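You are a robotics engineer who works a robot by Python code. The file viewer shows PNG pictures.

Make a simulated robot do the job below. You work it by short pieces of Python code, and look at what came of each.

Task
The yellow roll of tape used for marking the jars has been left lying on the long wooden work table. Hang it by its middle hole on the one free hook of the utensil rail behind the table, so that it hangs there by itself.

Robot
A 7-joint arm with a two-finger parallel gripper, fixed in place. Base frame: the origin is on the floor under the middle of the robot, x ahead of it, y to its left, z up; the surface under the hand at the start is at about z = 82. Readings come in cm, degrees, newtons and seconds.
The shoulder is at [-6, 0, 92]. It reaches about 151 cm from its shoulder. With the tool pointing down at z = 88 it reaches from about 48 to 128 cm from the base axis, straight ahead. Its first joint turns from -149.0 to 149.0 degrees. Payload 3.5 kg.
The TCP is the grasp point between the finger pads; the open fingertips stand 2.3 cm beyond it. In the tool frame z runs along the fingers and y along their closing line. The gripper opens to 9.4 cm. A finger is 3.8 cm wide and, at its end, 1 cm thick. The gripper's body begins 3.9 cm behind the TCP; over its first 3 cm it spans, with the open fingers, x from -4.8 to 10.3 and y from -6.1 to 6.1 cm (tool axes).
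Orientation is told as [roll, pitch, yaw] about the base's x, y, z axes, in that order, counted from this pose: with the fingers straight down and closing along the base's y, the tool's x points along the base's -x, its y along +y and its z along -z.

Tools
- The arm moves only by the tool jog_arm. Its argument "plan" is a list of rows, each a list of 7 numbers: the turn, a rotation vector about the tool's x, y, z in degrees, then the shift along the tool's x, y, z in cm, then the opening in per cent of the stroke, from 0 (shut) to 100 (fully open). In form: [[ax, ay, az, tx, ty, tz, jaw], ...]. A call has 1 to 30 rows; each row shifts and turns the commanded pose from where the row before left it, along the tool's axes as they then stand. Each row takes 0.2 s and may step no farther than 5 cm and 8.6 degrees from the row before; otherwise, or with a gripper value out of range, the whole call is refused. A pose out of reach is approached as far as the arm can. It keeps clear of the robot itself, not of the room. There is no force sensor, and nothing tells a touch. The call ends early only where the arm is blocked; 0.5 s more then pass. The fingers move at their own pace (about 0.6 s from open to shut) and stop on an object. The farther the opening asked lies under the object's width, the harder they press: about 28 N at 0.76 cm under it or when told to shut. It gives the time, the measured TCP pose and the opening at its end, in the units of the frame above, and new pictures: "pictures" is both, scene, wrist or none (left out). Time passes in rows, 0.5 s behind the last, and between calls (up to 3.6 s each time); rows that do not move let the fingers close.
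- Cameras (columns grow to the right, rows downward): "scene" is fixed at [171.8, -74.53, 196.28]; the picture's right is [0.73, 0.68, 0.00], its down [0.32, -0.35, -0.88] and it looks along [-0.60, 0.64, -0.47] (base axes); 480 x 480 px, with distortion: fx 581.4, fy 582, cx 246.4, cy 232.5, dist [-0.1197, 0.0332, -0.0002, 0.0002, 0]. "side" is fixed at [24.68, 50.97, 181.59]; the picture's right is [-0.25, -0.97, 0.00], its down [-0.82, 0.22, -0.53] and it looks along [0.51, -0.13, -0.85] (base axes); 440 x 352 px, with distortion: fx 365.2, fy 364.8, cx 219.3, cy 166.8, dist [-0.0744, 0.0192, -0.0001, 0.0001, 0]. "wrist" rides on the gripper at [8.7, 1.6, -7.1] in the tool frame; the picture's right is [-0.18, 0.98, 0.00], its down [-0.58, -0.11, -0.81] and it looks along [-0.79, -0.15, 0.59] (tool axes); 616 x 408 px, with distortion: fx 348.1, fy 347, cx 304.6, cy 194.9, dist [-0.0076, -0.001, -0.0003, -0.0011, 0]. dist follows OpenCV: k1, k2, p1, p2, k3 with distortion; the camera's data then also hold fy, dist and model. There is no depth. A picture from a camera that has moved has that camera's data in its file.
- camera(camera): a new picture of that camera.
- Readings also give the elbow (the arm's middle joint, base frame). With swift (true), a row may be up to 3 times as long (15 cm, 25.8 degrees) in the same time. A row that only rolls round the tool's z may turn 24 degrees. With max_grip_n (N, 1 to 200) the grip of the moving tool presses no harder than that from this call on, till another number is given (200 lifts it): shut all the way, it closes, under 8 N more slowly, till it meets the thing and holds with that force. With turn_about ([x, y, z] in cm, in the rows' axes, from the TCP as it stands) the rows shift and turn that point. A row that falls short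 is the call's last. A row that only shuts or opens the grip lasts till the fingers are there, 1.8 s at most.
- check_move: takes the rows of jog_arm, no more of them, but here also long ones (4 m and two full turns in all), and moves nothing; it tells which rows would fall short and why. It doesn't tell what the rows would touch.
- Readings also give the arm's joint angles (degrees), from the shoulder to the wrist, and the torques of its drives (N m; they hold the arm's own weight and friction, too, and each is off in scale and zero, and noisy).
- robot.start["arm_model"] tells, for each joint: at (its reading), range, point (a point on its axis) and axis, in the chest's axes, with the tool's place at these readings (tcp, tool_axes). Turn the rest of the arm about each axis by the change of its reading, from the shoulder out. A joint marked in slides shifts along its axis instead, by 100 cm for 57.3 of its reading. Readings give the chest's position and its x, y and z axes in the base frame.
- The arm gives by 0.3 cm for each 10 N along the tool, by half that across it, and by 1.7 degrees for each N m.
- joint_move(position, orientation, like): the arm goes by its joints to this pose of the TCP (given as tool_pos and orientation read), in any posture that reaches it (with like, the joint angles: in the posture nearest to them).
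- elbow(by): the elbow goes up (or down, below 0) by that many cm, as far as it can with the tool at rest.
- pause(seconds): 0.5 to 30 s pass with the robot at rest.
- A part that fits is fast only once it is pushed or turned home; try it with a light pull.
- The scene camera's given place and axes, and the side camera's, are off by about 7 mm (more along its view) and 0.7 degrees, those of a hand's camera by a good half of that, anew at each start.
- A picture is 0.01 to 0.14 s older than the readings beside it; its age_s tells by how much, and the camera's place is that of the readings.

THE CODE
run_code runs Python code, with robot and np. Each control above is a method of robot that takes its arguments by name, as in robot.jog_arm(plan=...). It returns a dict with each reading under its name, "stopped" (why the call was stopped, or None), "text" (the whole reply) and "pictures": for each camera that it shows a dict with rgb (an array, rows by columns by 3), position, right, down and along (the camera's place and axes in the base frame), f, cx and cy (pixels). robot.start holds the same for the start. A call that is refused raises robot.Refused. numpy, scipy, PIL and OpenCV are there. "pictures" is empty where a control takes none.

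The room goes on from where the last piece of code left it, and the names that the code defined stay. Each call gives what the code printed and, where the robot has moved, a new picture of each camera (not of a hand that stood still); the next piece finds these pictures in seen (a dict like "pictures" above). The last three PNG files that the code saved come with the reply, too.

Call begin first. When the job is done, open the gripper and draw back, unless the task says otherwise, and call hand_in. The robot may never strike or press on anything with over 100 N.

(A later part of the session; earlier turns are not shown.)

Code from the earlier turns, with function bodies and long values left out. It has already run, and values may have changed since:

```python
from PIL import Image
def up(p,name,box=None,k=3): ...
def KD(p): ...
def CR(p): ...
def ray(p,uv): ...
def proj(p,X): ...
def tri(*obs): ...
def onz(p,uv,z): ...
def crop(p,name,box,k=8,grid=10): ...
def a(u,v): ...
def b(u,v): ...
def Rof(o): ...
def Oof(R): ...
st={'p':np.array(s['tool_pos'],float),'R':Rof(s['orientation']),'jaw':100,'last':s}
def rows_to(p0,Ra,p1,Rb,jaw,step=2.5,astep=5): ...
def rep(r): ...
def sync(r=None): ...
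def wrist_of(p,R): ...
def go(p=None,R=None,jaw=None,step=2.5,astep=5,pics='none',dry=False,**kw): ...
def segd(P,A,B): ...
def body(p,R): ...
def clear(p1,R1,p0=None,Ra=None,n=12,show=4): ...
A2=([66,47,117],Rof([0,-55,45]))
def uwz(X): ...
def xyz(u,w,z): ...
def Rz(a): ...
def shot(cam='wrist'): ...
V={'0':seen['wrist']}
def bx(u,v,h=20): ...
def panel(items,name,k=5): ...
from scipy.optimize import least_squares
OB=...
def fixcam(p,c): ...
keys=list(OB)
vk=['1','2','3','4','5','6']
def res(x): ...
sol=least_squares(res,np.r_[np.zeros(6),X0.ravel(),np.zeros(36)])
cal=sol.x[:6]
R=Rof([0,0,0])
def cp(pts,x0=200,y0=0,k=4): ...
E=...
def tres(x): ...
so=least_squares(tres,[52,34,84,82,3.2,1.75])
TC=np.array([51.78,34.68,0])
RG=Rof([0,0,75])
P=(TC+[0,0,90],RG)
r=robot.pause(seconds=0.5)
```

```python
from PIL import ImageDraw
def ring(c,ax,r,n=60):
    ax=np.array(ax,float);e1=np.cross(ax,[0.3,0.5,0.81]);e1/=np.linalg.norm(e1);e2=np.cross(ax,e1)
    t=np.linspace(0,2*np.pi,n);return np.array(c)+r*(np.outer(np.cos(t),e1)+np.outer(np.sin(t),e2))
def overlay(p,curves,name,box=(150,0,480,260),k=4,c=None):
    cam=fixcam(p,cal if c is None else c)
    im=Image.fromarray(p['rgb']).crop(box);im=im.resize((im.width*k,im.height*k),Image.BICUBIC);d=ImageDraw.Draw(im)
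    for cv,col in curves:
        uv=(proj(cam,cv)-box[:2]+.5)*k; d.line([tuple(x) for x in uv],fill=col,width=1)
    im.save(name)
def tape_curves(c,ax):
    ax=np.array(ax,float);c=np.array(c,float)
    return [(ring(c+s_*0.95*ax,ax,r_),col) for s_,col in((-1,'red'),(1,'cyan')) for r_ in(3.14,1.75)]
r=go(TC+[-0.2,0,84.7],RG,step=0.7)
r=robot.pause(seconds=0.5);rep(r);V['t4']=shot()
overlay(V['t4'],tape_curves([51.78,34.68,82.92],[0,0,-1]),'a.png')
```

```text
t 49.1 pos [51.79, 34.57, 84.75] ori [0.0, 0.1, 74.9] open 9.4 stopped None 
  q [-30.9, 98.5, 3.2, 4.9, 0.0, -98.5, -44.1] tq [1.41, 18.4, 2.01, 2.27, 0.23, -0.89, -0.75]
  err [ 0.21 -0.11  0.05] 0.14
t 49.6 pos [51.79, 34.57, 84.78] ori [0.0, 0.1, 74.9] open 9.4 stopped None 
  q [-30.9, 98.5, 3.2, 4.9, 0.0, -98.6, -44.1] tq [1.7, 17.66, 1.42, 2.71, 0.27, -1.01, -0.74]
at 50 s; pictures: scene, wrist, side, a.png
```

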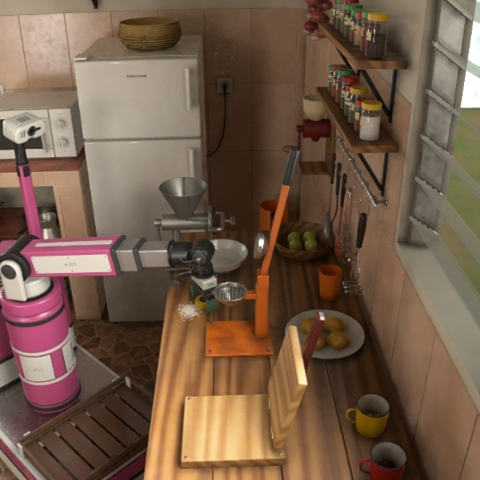

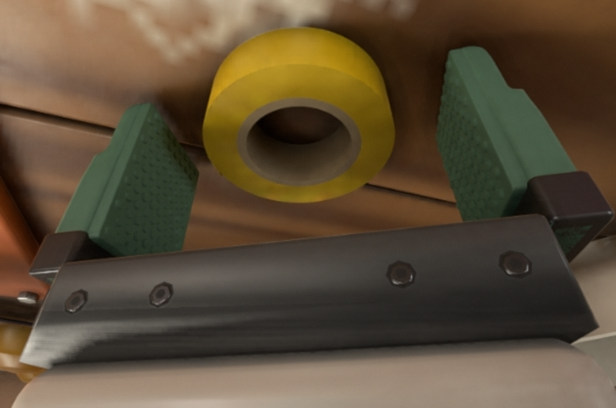

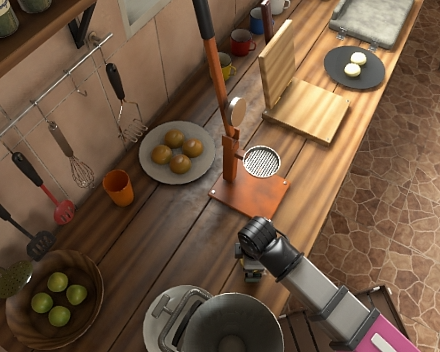

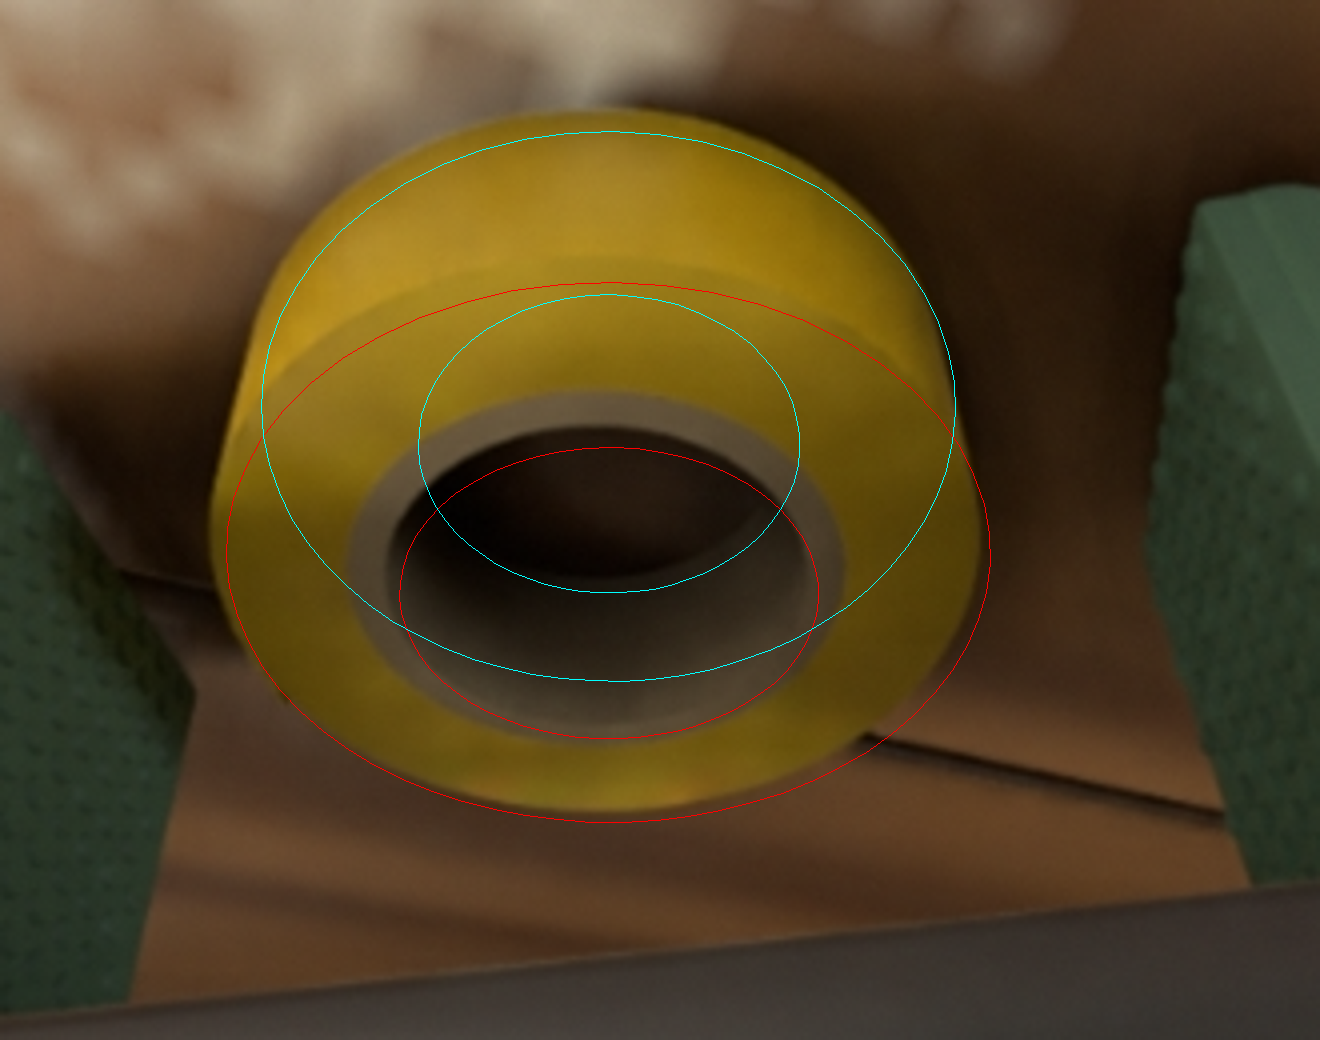

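```python
r=robot.jog_arm(plan=[[0,0,0,0,0,0,75]],pictures='none',max_grip_n=16);rep(r)
r=robot.jog_arm(plan=[[0,0,0,0,0,0,0]]+[[0,0,0,0,0,0,0]]*3,pictures='none',max_grip_n=16);rep(r)
st['jaw']=0;V['g0']=shot()
r=go(st['p']+[0,0,6],step=1)
r=robot.pause(seconds=0.5);rep(r);V['g1']=shot();G1=r
crop(V['g1'],'a.png',(150,0,480,260),4,20)
```

```text
t 51.0 pos [51.83, 34.52, 84.78] ori [0.3, 0.1, 74.9] open 7.01 stopped None 
  q [-30.7, 98.5, 3.2, 4.9, 0.3, -98.7, -44.1] tq [0.81, 17.51, 1.57, 2.38, 0.29, -0.95, -0.76]
t 52.8 pos [51.87, 34.55, 84.75] ori [0.2, 0.2, 74.9] open 5.95 stopped None 
  q [-30.8, 98.5, 3.2, 4.9, 0.1, -98.7, -44.1] tq [1.15, 17.76, 1.71, 2.36, 0.31, -0.91, -0.75]
t 55.1 pos [51.84, 34.74, 90.69] ori [0.1, 0.2, 74.8] open 3.71 stopped None 
  q [-30.9, 103.3, 3.6, 5.2, 0.0, -103.5, -44.1] tq [1.33, 17.81, 4.16, 4.06, 0.14, -0.88, -0.7]
  err [ 0.26  0.06 -0.01] 0.3
t 55.7 pos [51.8, 34.73, 90.69] ori [0.0, 0.3, 74.9] open 1.86 stopped None 
  q [-30.9, 103.3, 3.6, 5.2, -0.1, -103.5, -44.1] tq [1.18, 17.43, 4.52, 4.78, 0.14, -1.0, -0.78]
at 56 s; pictures: scene, wrist, side, a.png
```

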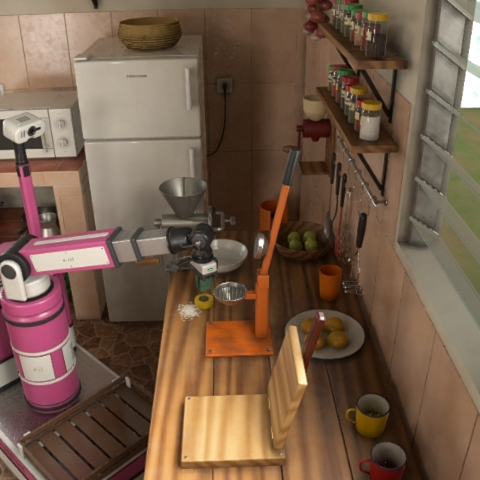

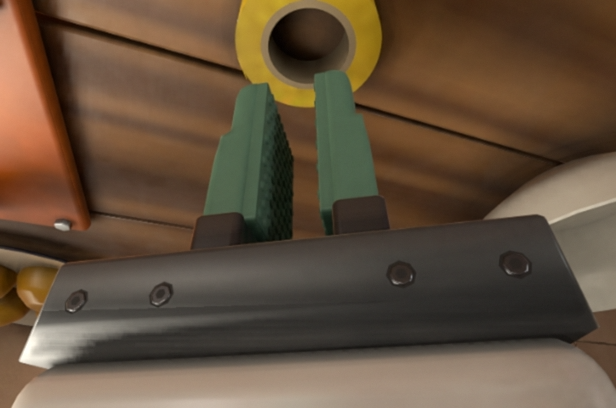

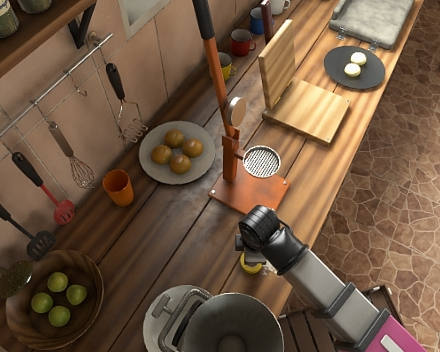

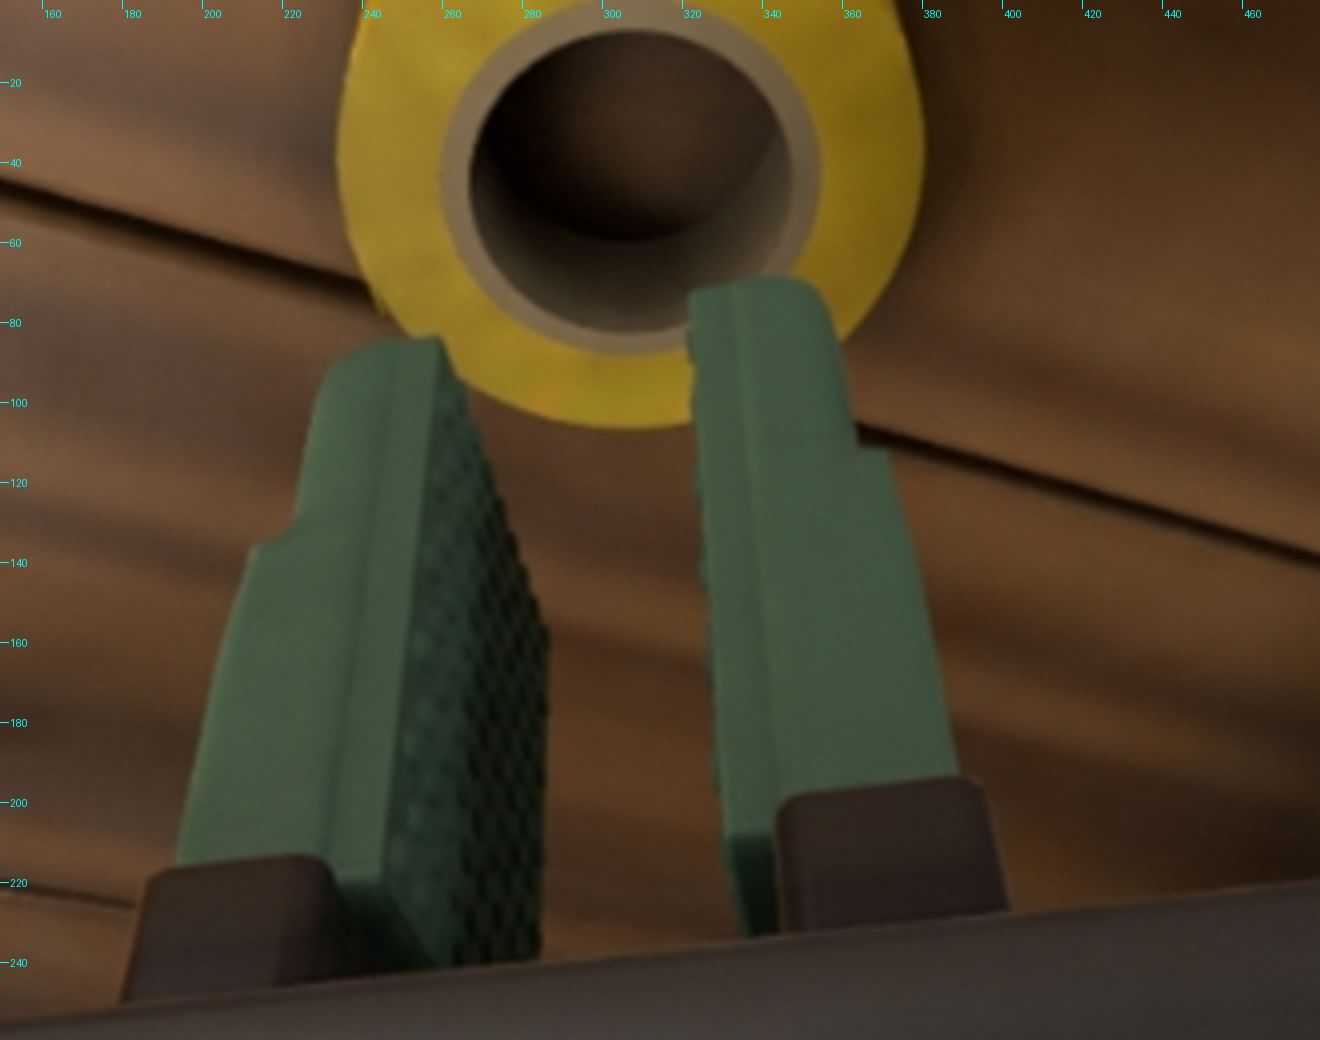

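```python
crop(V['g0'],'a.png',(150,0,480,260),4,20)
overlay(V['g1'],tape_curves([51.78,34.68,82.92],[0,0,-1]),'b.png')
```

```text
at 56 s; pictures: a.png, b.png
```

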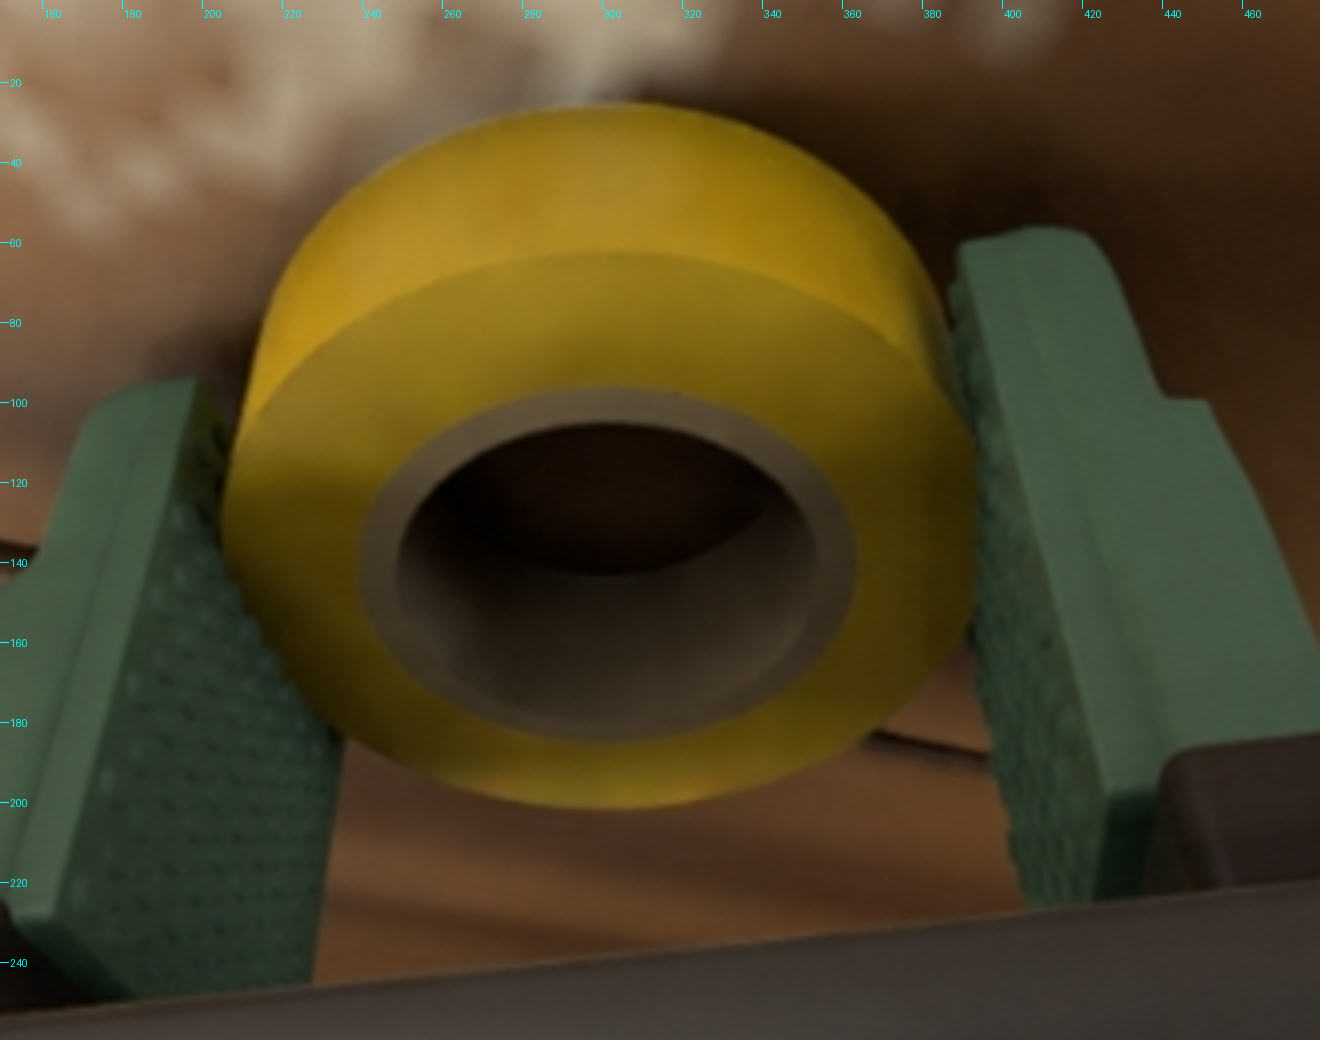

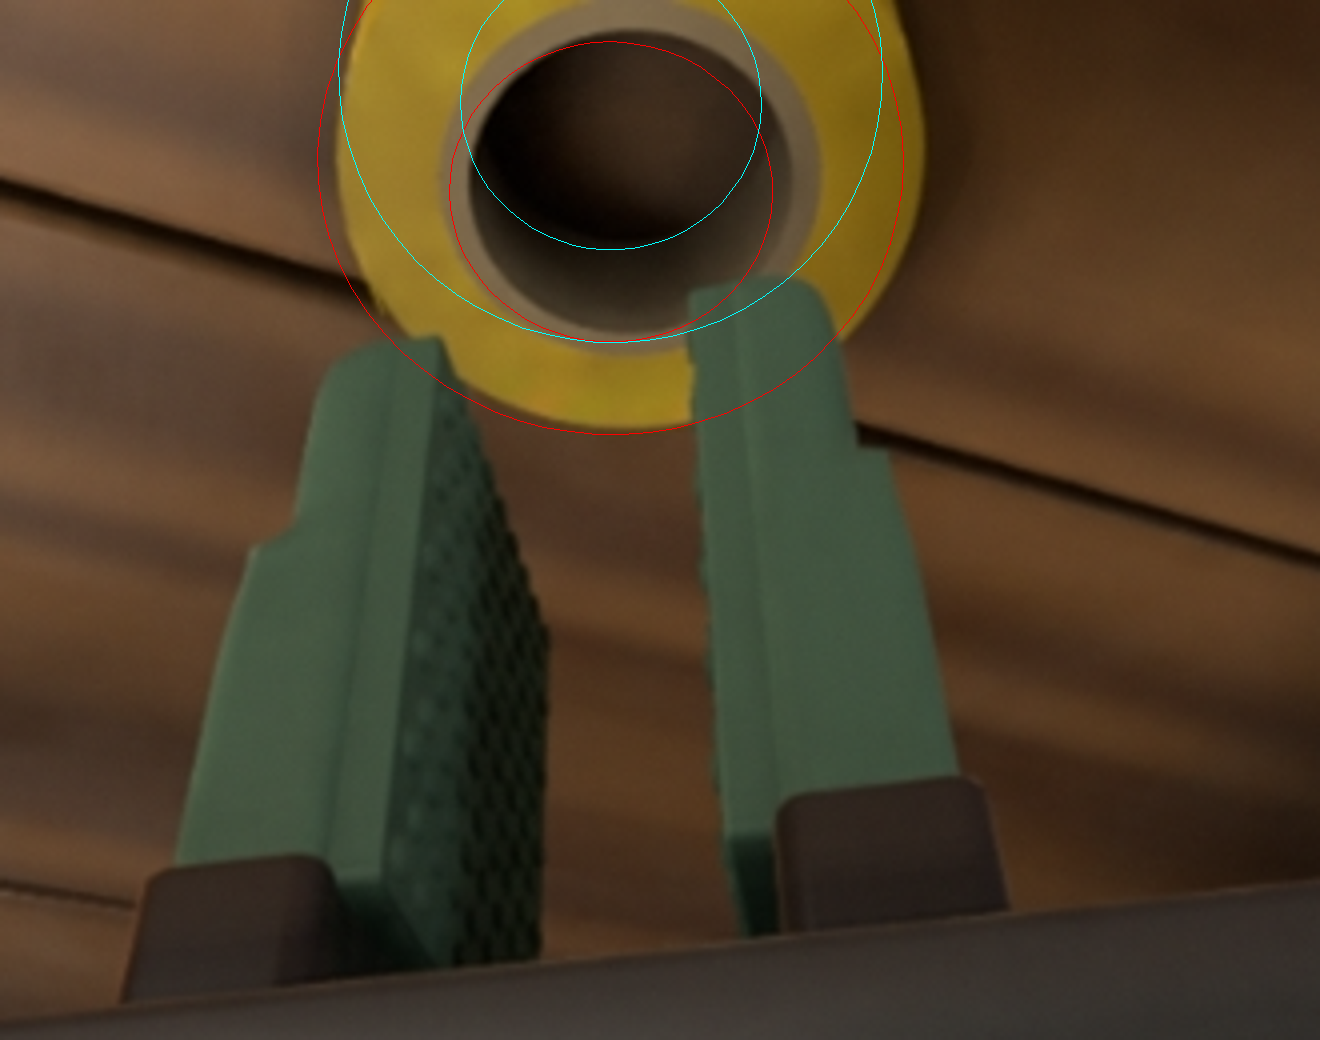

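```python
r=robot.jog_arm(plan=[[0,0,0,0,0,0,100]],pictures='none',max_grip_n=200);rep(r);st['jaw']=100
r=go(TC+[-0.35,-0.05,86.5],RG,step=1.2)
r=go(TC+[-0.35,-0.05,84.45],RG,step=0.6)
r=robot.jog_arm(plan=[[0,0,0,0,0,0,72]],pictures='none');rep(r)
r=robot.jog_arm(plan=[[0,0,0,0,0,0,0]]*4,pictures='none');rep(r);st['jaw']=0
r=robot.pause(seconds=0.5);rep(r)
V['h0']=shot()
for i in range(3):
    r=go(st['p']+[0,0,0.3],step=0.16);V['h%d'%(i+1)]=shot()
panel([(V['h0'],(160,0,440,240)),(V['h3'],(160,0,440,240))],'a.png',3)
```

```text
t 57.5 pos [51.88, 34.7, 90.68] ori [0.0, 0.1, 74.8] open 9.37 stopped None 
  q [-30.8, 103.3, 3.6, 5.2, 0.0, -103.3, -44.1] tq [1.72, 18.01, 4.26, 4.03, 0.13, -0.93, -0.75]
t 58.8 pos [51.72, 34.53, 86.54] ori [0.0, 0.1, 74.8] open 9.37 stopped None 
  q [-30.8, 99.9, 3.3, 4.9, 0.0, -100.0, -44.2] tq [0.31, 17.65, 2.56, 3.18, 0.21, -1.01, -0.73]
  err [ 0.29 -0.1   0.04] 0.22
t 60.1 pos [51.62, 34.58, 84.43] ori [0.0, 0.1, 74.8] open 9.37 stopped None 
  q [-30.9, 98.2, 3.2, 4.8, 0.0, -98.2, -44.1] tq [2.03, 17.72, 1.7, 2.41, 0.27, -0.95, -0.8]
  err [ 0.19 -0.05 -0.02] 0.22
t 60.8 pos [51.55, 34.53, 84.35] ori [0.0, 0.1, 74.8] open 6.8 stopped None 
  q [-30.9, 98.2, 3.2, 4.8, 0.0, -98.3, -44.0] tq [1.53, 18.31, 1.88, 2.36, 0.09, -0.91, -0.82]
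t 62.2 pos [51.6, 34.58, 84.34] ori [-0.1, 0.2, 75.0] open 5.96 stopped None 
  q [-31.0, 98.2, 3.2, 4.8, -0.2, -98.3, -44.0] tq [1.77, 17.81, 1.64, 2.36, 0.3, -0.87, -0.72]
t 62.7 pos [51.6, 34.58, 84.34] ori [-0.1, 0.2, 75.0] open 5.96 stopped None 
  q [-31.0, 98.2, 3.2, 4.8, -0.2, -98.3, -44.0] tq [0.9, 17.48, 2.04, 3.17, 0.24, -0.92, -0.73]
t 63.6 pos [51.6, 34.48, 84.68] ori [-0.1, 0.2, 75.0] open 5.96 stopped None 
  q [-30.9, 98.5, 3.2, 4.8, -0.2, -98.5, -44.1] tq [1.75, 18.07, 1.89, 3.27, 0.25, -0.94, -0.85]
  err [ 0.17 -0.15 -0.07] 0.22
t 64.3 pos [51.81, 34.41, 84.81] ori [-0.1, 0.2, 75.0] open 5.96 stopped None 
  q [-30.9, 98.7, 3.3, 4.8, -0.2, -98.7, -44.1] tq [1.6, 18.22, 1.32, 2.84, 0.29, -0.98, -0.81]
  err [ 0.38 -0.22 -0.24] 0.22
t 64.9 pos [51.76, 34.56, 85.29] ori [-0.1, 0.2, 75.0] open 5.96 stopped None 
  q [-30.9, 99.0, 3.3, 4.8, -0.2, -99.0, -44.1] tq [1.47, 17.06, 1.47, 2.48, 0.14, -1.08, -0.68]
  err [ 0.33 -0.07 -0.06] 0.22
at 65 s; pictures: scene, wrist, side, a.png
```

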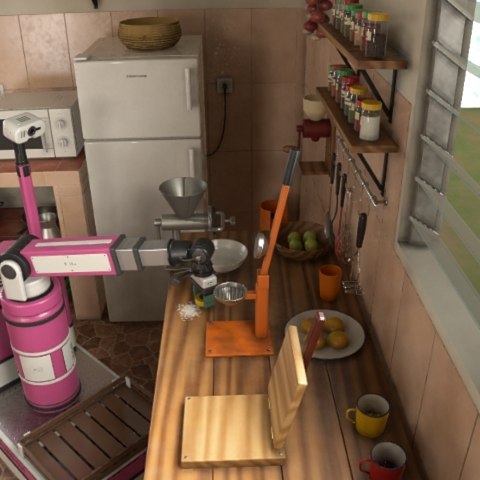

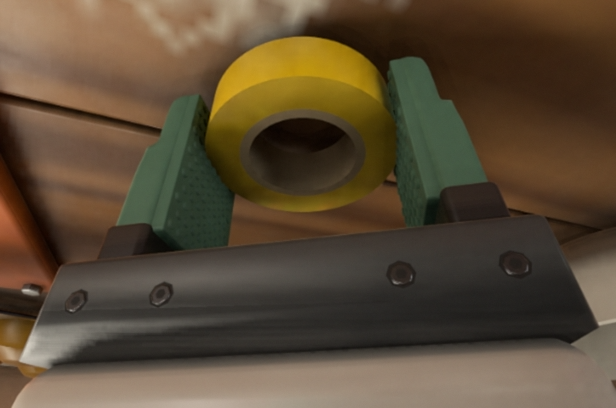

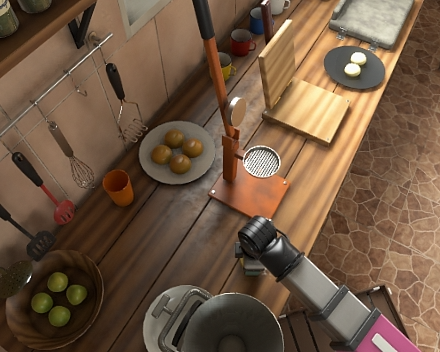

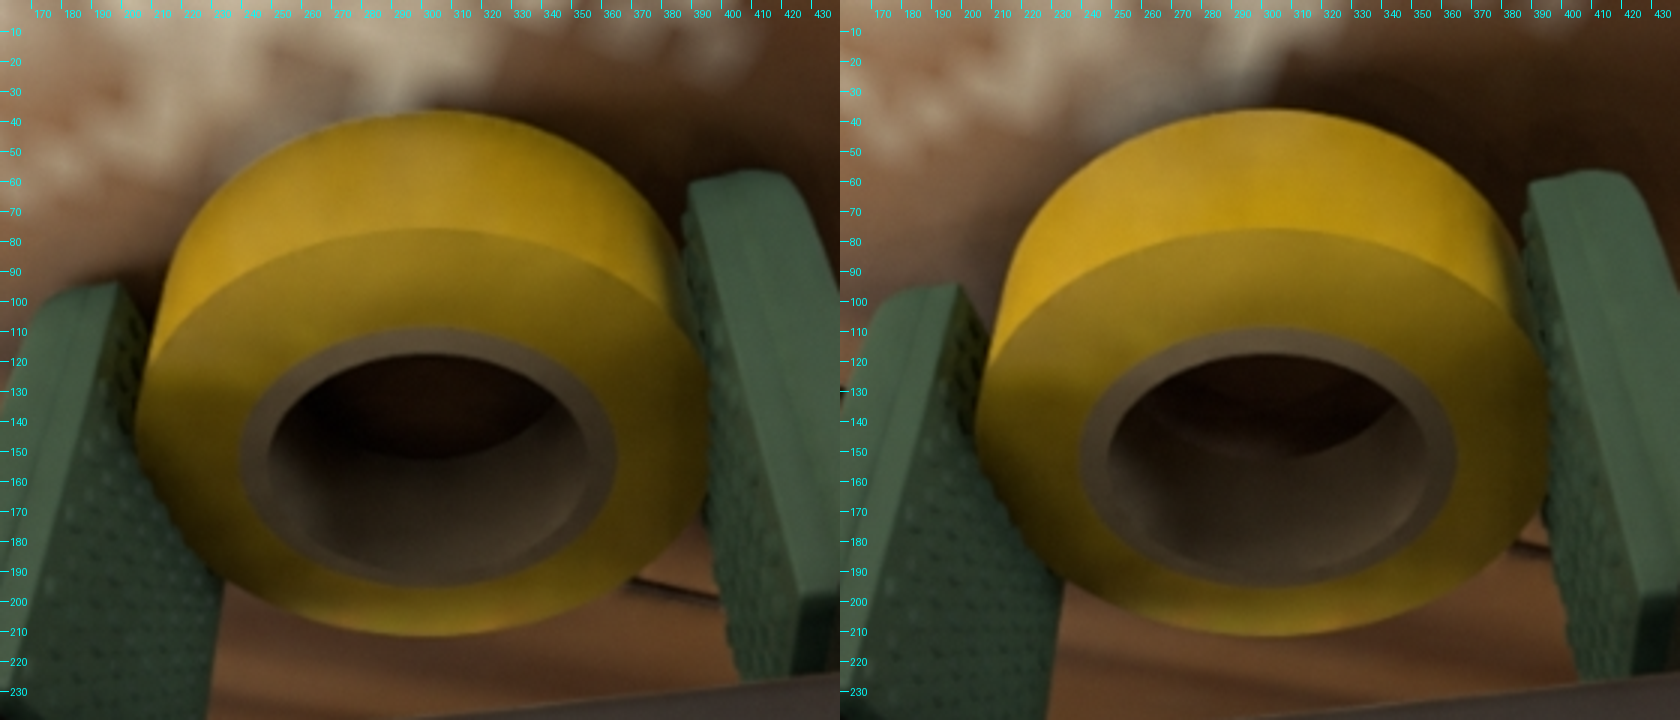

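```python
r=go(st['p']+[0,0,1.5],step=0.4)
r=robot.pause(seconds=4);rep(r);V['h4']=shot()
r=go(st['p']+[0,0,2],step=1)
r=robot.pause(seconds=1);rep(r);V['h5']=shot();H5=r
panel([(V['h4'],(160,0,440,240)),(V['h5'],(160,0,440,240))],'a.png',3)
```

```text
t 66.0 pos [51.58, 34.66, 86.57] ori [-0.2, 0.2, 75.0] open 5.96 stopped None 
  q [-31.0, 100.1, 3.3, 4.9, -0.2, -100.2, -44.0] tq [1.86, 17.9, 2.69, 3.3, 0.2, -0.93, -0.67]
  err [ 0.15  0.03 -0.28] 0.28
t 70.0 pos [51.58, 34.65, 86.55] ori [-0.1, 0.2, 75.0] open 5.96 stopped None 
  q [-31.0, 100.1, 3.3, 4.9, -0.2, -100.2, -44.0] tq [1.4, 17.89, 2.92, 2.96, 0.24, -0.9, -0.74]
t 70.9 pos [51.68, 34.34, 88.64] ori [-0.1, 0.2, 75.0] open 5.96 stopped None 
  q [-30.9, 101.8, 3.4, 5.0, -0.2, -101.8, -44.1] tq [0.87, 17.97, 3.58, 3.51, 0.17, -0.97, -0.73]
  err [ 0.25 -0.29 -0.21] 0.22
t 71.9 pos [51.66, 34.33, 88.67] ori [-0.1, 0.2, 75.0] open 5.96 stopped None 
  q [-30.9, 101.8, 3.4, 5.0, -0.2, -101.8, -44.1] tq [1.86, 17.55, 2.95, 3.93, 0.27, -0.95, -0.84]
at 72 s; pictures: scene, wrist, side, a.png
```

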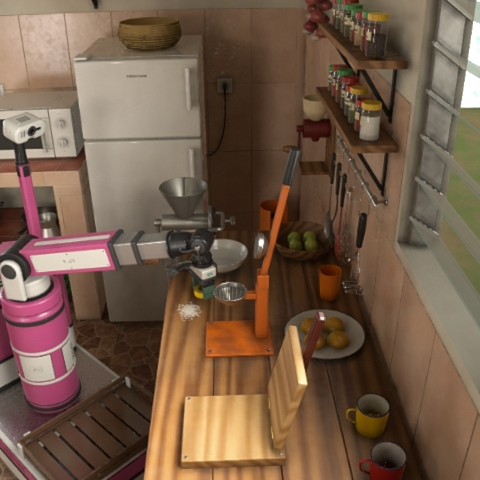

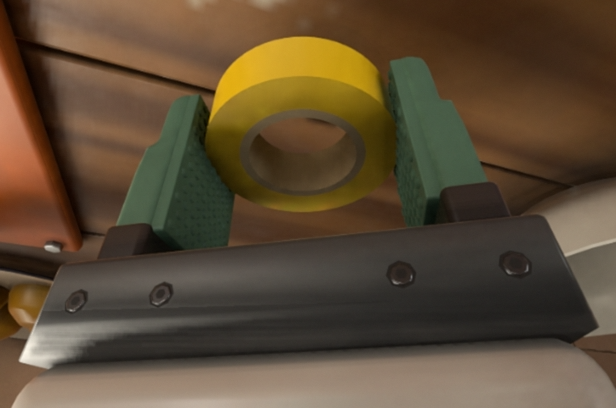

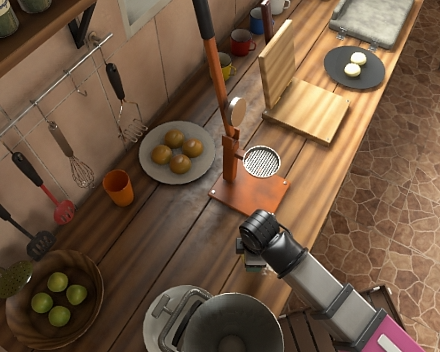

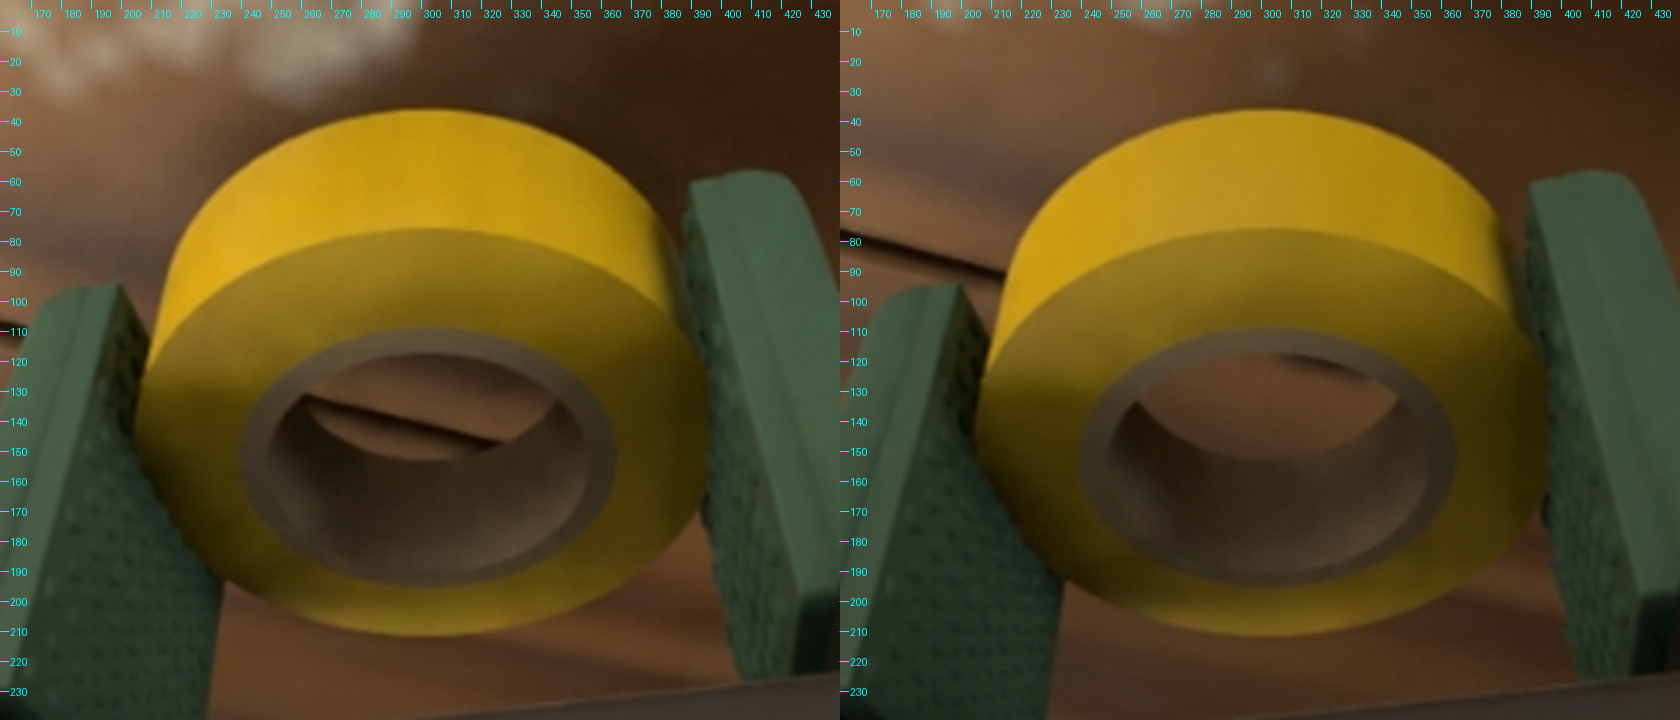

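```python
E['t4']={'ot':cp([(590,254),(400,300),(800,300),(980,540),(910,690),(600,810),(350,742),(210,535)],150,0,4),
 'it':cp([(595,426),(808,570),(600,724),(388,570)],150,0,4),'ob':cp([(600,106),(400,165),(800,175)],150,0,4),'ib':cp([(600,578)],150,0,4)}
E['t4']['ot']=[E['t4']['ot'][i] for i in (0,3,5,7)];E['t4']['ob']=E['t4']['ob'][:1]
EH={'ot':cp([(1268-840,228),(1265-840,636),(975-840,430)],160,0,3),'it':cp([(1265-840,353),(1108-840,455),(1428-840,455),(1266-840,574)],160,0,3),'ob':cp([(1268-840,108)],160,0,3),'ib':cp([(1268-840,460),(1138-840,402),(1398-840,398)],160,0,3)}
def toolcam(p,r):
    pm=np.array(r['tool_pos']);Rm=Rof(r['orientation']);q=dict(p)
    q['position']=Rm.T@(p['position']-pm)
    for k in('right','down','along'):q[k]=Rm.T@p[k]
    return q
CT=toolcam(V['h5'],H5);print(CT['position'],CT['along'])
tk=['t1','t2','t3','t4'];allk=vk+tk
def res2(x,wd=0.15):
    c=x[:6];X=x[6:21].reshape(-1,3);cx,cy,zt,zb,ro,ri,hx,hy,hz=x[21:30];dv=x[30:].reshape(-1,6);r=[]
    cams={k:fixcam(V[k],c+dv[i]) for i,k in enumerate(allk)}
    for n,Xi in zip(keys,X):
        for k,uv in OB[n]: r+=list((proj(cams[k],Xi)[0]-uv)/0.6)
    for k in tk:
        for n,pts in E[k].items():
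            z=zt if n[1]=='t' else zb; rr=ro if n[0]=='o' else ri
            for uv in pts: r.append((np.linalg.norm(onz(cams[k],uv,z)[:2]-[cx,cy])-rr)/0.04)
    ct=fixcam(CT,c)
    for n,pts in EH.items():
        z=hz-(zt-zb)/2 if n[1]=='t' else hz+(zt-zb)/2; rr=ro if n[0]=='o' else ri
        for uv in pts: r.append((np.linalg.norm(onz(ct,uv,z)[:2]-[hx,hy])-rr)/0.03)
    r+=[hy/0.03,(84.34-hz-(zt+zb)/2)/0.08,(2*ro-6.13)/wd]
    return np.r_[r,c[:3]/0.3,c[3:]/0.3,(dv/np.array([.06,.06,.06,.1,.1,.1])).ravel()]
s2=least_squares(res2,np.r_[sol.x[:21],so.x,0,0,1.4,np.zeros(60)])
cov=np.linalg.inv(s2.jac.T@s2.jac);sd=np.sqrt(np.diag(cov))
cal2=s2.x[:6];print(s2.cost,cal2,sd[:6]);print('tape',s2.x[21:30],sd[21:30])
for n,Xi in zip(keys,s2.x[6:21].reshape(-1,3)):print(n,Xi,uwz(Xi))
for n,l in [('front',[('4',(291,80.5)),('6',(330,58))]),('back',[('4',(293,53.5)),('6',(327,27.5))])]:
    X,e=tri(*[(fixcam(V[k],cal2),uv) for k,uv in l]);print(n,X,uwz(X),e)
hx,hy,hz=s2.x[27:30];ro,ri=s2.x[25:27];wid=s2.x[23]-s2.x[24]
def tape_curves(c,ax):
    ax=np.array(ax,float);c=np.array(c,float)
    return [(ring(c+s_*wid/2*ax,ax,r_),col) for s_,col in((-1,'red'),(1,'cyan')) for r_ in(ro,ri)]
pad=[(np.array([(1.9,y,-2),(1.9,y,2.3),(-1.9,y,2.3),(-1.9,y,-2)]),'white') for y in(-2.98,2.98)]
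overlay(CT,tape_curves([hx,hy,hz],[0,0,1])+pad,'a.png',c=cal2)
```

```text
[ 8.5   1.8  -7.25] [-0.79 -0.15  0.59]
31.74142077928112 [-0.03  0.31  0.4   0.26  0.22  0.21] [0.05 0.14 0.15 0.16 0.21 0.2 ]
tape [51.92 34.62 83.79 81.88  3.13  1.75 -0.31  0.07  1.46] [0.05 0.06 0.18 0.18 0.02 0.02 0.07 0.02 0.17]
tip [ 86.66  65.53 122.3 ] [107.48 -15.88 122.3 ]
mtip [ 93.62  58.59 122.34] [107.41 -25.7  122.34]
wtip [ 79.63  72.73 122.26] [107.69  -5.82 122.26]
tile [ 98.85  63.69 117.2 ] [114.71 -25.86 117.2 ]
rend [100.13  57.69 125.98] [111.33 -30.98 125.98]
front [ 86.83  65.81 120.38] [107.8  -15.8  120.38] [0.09, 0.09]
back [ 88.73  67.66 120.4 ] [110.45 -15.87 120.4 ] [0.07, 0.07]
at 72 s; pictures: a.png
```

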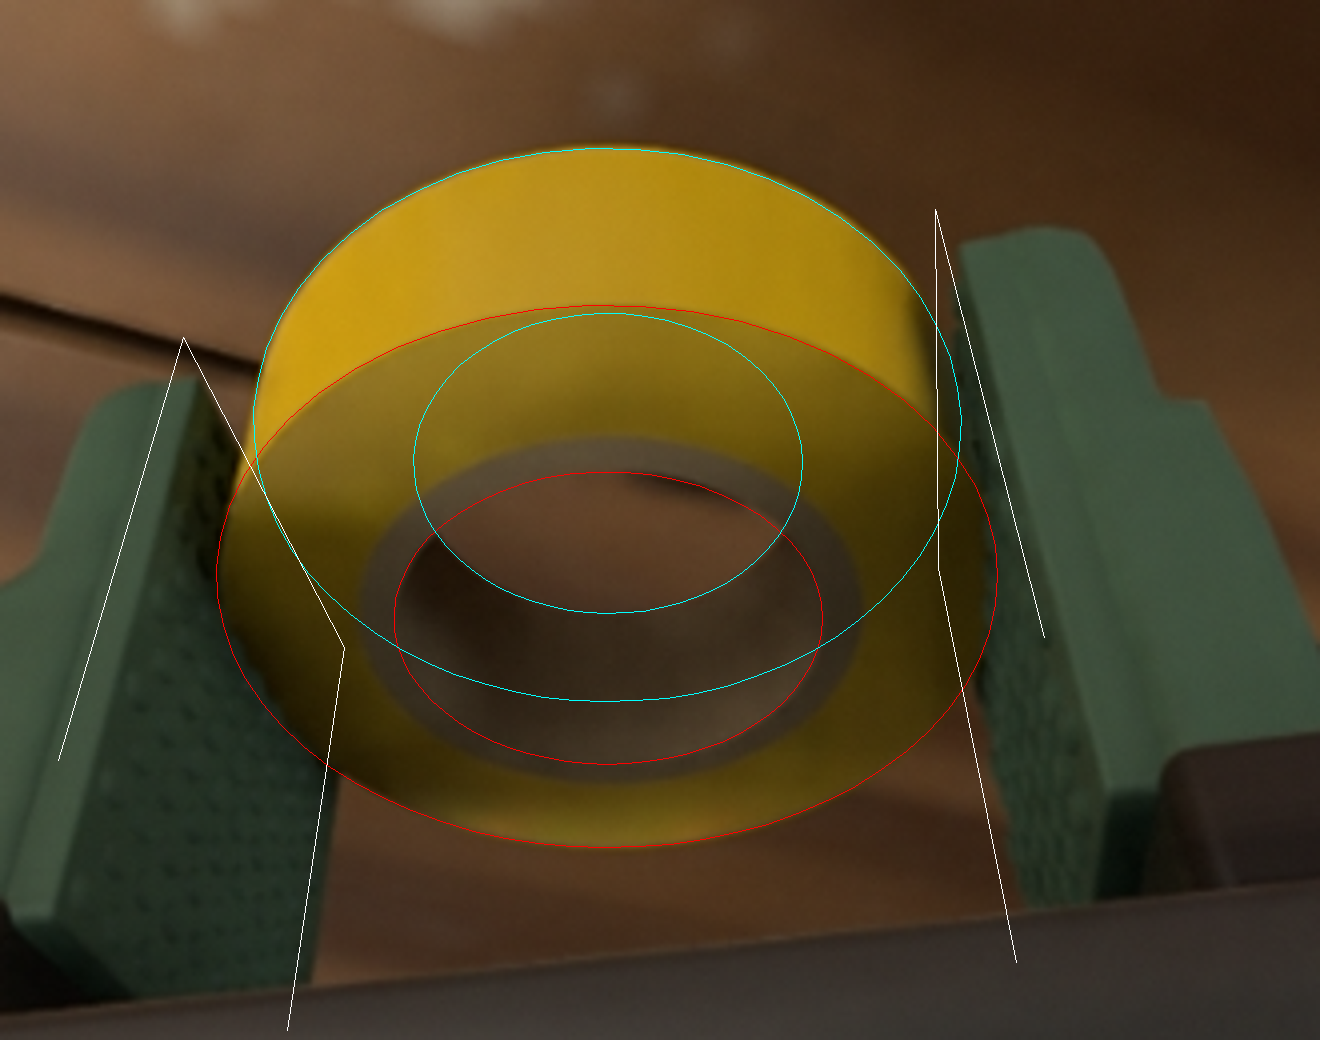

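```python
cal=cal2; HT=np.array([hx,hy,hz])
P=([52.5,34.5,95],Rof([0,-5,65])); clear(*P); go(*P,step=1.5,astep=4)
P=([54,34,105],Rof([0,-20,35])); clear(*P); go(*P,step=1.5,astep=4)
P=A2; clear(*P); go(*P,step=1.5,astep=4)
RH=Rof([0,-90,45])
def tcp_for(u,w,z,R=None):
    R=RH if R is None else R
    return xyz(u,w,z)-R@HT
def tape_now(r):
    return uwz(np.array(r['tool_pos'])+Rof(r['orientation'])@HT)
P=(tcp_for(99,-15.87,121.25),RH); clear(*P); go(*P,step=1.5,astep=4)
P=(tcp_for(102.5,-15.87,121.25),RH); clear(*P); go(*P,step=1,astep=4)
r=robot.pause(seconds=0.5);print(tape_now(r));V['i0']=shot()
hook=np.array([xyz(107.48,-15.88,122.3),xyz(107.6,-15.87,120.9),xyz(108.1,-15.87,120.39),xyz(109.9,-15.87,120.39),xyz(110.45,-15.87,120.9),xyz(110.55,-15.85,126.2)])
def show(p,r,name,box=(150,0,480,260),k=4):
    c=np.array(r['tool_pos'])+Rof(r['orientation'])@HT
    overlay(p,tape_curves(c,Rof(r['orientation'])[:,2])+[(hook,'lime')],name,box,k)
show(V['i0'],r,'a.png')
```

```text
[('bowl', (7.1, 'body', 0.0)), ('grinder', (8.2, 'boom', 0.0)), ('funnel', (8.7, 'boom', 0.82)), ('cup', (9.4, 'body', 1.0))]
t 73.3 pos [52.84, 34.47, 94.99] ori [0.3, -4.7, 64.8] open 5.96 stopped None 
  q [-29.5, 106.8, 3.8, 5.4, 3.1, -103.0, -34.5] tq [1.79, 17.57, 5.54, 5.25, 0.39, -0.98, -0.71]
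  err [ 0.34 -0.03 -0.01] 0.46
[('cup', (8.3, 'finger', 0.82)), ('funnel', (8.5, 'body', 1.0)), ('grinder', (9.3, 'boom', 0.0)), ('bowl', (9.7, 'finger', 0.0))]
t 75.5 pos [54.07, 34.12, 105.13] ori [-0.1, -20.1, 34.9] open 5.96 stopped None 
  q [-28.9, 114.9, 3.7, 5.2, 2.1, -94.9, -5.6] tq [2.02, 16.9, 10.46, 9.22, 0.32, -0.63, -0.82]
  err [0.07 0.12 0.13] 0.19
[('funnel', (7.3, 'boom', 1.0)), ('disk', (7.8, 'body', 0.64)), ('cup', (8.3, 'finger', 0.09)), ('post', (10.3, 'finger', 0.64))]
t 79.1 pos [66.2, 47.08, 117.13] ori [-0.1, -55.1, 44.9] open 5.96 stopped None 
  q [-30.7, 115.8, 6.9, 8.3, 13.2, -62.2, -14.4] tq [2.05, 20.18, 9.72, 9.08, 0.43, -0.27, -0.78]
  err [0.2  0.08 0.13] 0.22
[('funnel', (5.4, 'boom', 1.0)), ('whisk', (6.0, 'finger', 1.0)), ('disk', (6.3, 'wrist', 1.0)), ('grinder', (6.6, 'boom', 1.0))]
t 82.2 pos [80.02, 58.27, 120.76] ori [55.0, -89.8, -10.2] open 5.96 stopped None 
  q [-31.9, 108.4, 10.1, 11.5, 35.8, -22.4, -33.6] tq [1.45, 24.2, 6.92, 6.1, 0.42, -0.33, -0.72]
  err [ 0.29 -0.14 -0.18] 0.28
[('whisk', (3.1, 'finger', 1.0)), ('masher', (3.9, 'finger', 1.0)), ('funnel', (4.8, 'boom', 1.0)), ('grinder', (6.1, 'boom', 1.0))]
t 84.0 pos [82.4, 60.57, 120.87] ori [44.0, -89.8, 0.8] open 5.96 stopped None 
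  q [-32.4, 107.9, 11.0, 12.4, 35.4, -21.7, -33.3] tq [1.74, 24.91, 7.18, 5.98, 0.51, -0.31, -0.74]
  err [ 0.22 -0.34 -0.07] 0.28
[102.44 -16.28 121.18]
at 84 s; pictures: scene, wrist, side, a.png
```

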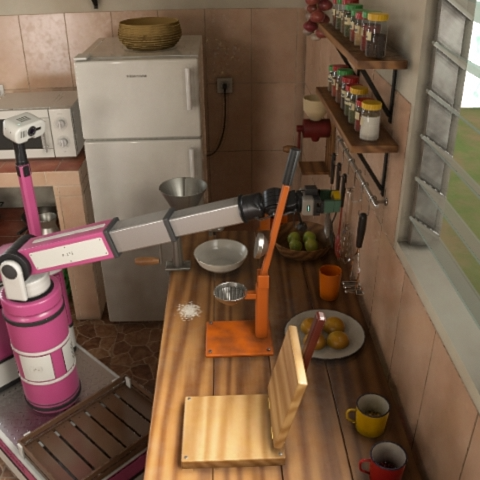

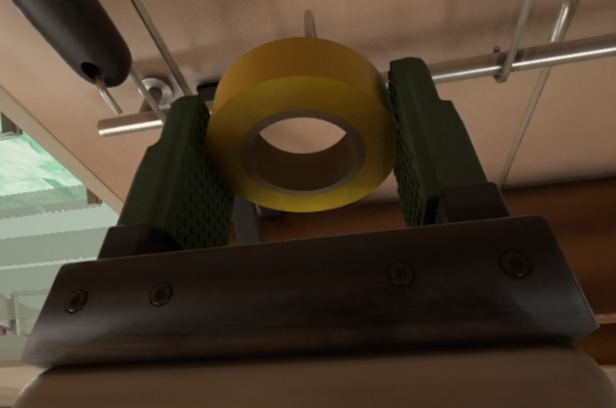

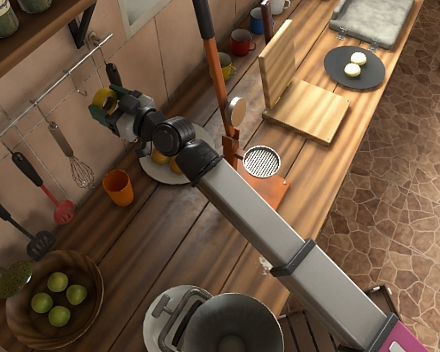

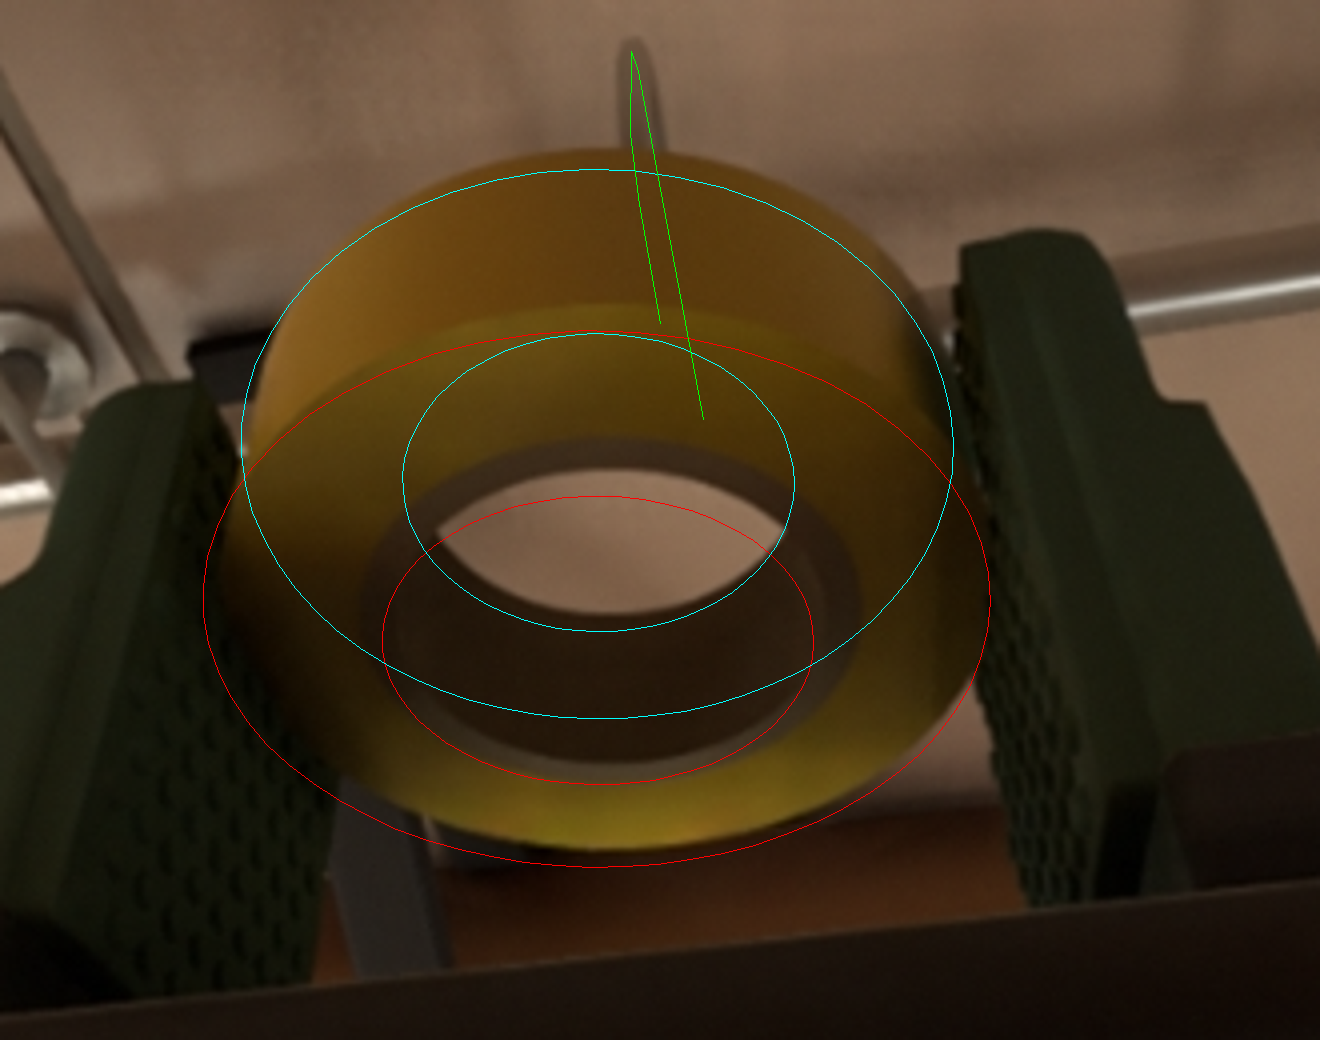

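```python
CT['position']=np.array([8.7,1.6,-7.1])
def res3(x):
    r=res2(x); n=6+60
    c=x[:6];hx,hy,hz=x[27:30]
    ct=fixcam(CT,c);hc=CR(ct).T@(np.array([hx,hy,hz])-ct['position']);c0=fixcam(V['h0'],c)
    zc=(c0['position']+CR(c0)@hc)[2]
    r[-n-2]=(zc-(x[23]+x[24])/2)/0.05; r[-n-3]=hy/0.06
    return r
s3=least_squares(res3,s2.x);cov=np.linalg.inv(s3.jac.T@s3.jac);sd=np.sqrt(np.diag(cov))
cal=s3.x[:6];print(s3.cost,cal,sd[:6]);print('tape',s3.x[21:30],sd[21:30])
for n,Xi in zip(keys,s3.x[6:21].reshape(-1,3)):print(n,Xi,uwz(Xi))
HK={'tip':uwz(s3.x[6:9])}
for n,l in [('front',[('4',(291,80.5)),('6',(330,58))]),('back',[('4',(293,53.5)),('6',(327,27.5))])]:
    X,e=tri(*[(fixcam(V[k],cal),uv) for k,uv in l]);print(n,X,uwz(X),e);HK[n]=uwz(X)
HT=s3.x[27:30];ro,ri=s3.x[25:27];wid=s3.x[23]-s3.x[24]
ct=fixcam(CT,cal);HC=CR(ct).T@(HT-ct['position']);AC=CR(ct).T@np.array([0,0,1.])
def tape_of(p):
    c=fixcam(p,cal);return c['position']+CR(c)@HC,CR(c)@AC
t_,b_=HK['tip'],HK['back'];w0=(t_[1]+b_[1])/2
hook=np.array([xyz(*t_),xyz(t_[0]+.12,w0,b_[2]+.5),xyz(t_[0]+.6,w0,b_[2]),xyz(b_[0]-.5,w0,b_[2]),xyz(b_[0],w0,b_[2]+.5),xyz(b_[0]+.1,w0,126.2)])
def show(p,name,box=(150,0,480,260),k=4):
    c,ax=tape_of(p);print('tape uwz',uwz(c),'axis',uwz(ax))
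    overlay(p,tape_curves(c,ax)+[(hook,'lime')],name,box,k)
show(V['i0'],'a.png')
```

```text
24.661685489301846 [0.1  0.3  0.35 0.19 0.08 0.16] [0.06 0.14 0.15 0.16 0.21 0.2 ]
tape [51.84 34.63 83.86 81.97  3.12  1.74 -0.06 -0.01  1.53] [0.05 0.06 0.18 0.18 0.02 0.01 0.07 0.03 0.18]
tip [ 86.64  65.56 122.32] [107.48 -15.84 122.32]
mtip [ 93.62  58.6  122.35] [107.41 -25.7  122.35]
wtip [ 79.58  72.75 122.27] [107.67  -5.77 122.27]
tile [ 98.83  63.7  117.2 ] [114.7  -25.84 117.2 ]
rend [100.14  57.68 125.98] [111.33 -30.99 125.98]
front [ 86.83  65.81 120.37] [107.8  -15.81 120.37] [0.02, 0.02]
back [ 88.74  67.66 120.4 ] [110.45 -15.87 120.4 ] [0.0, 0.0]
tape uwz [102.56 -16.06 121.08] axis [ 1.   -0.01 -0.  ]
at 84 s; pictures: a.png
```

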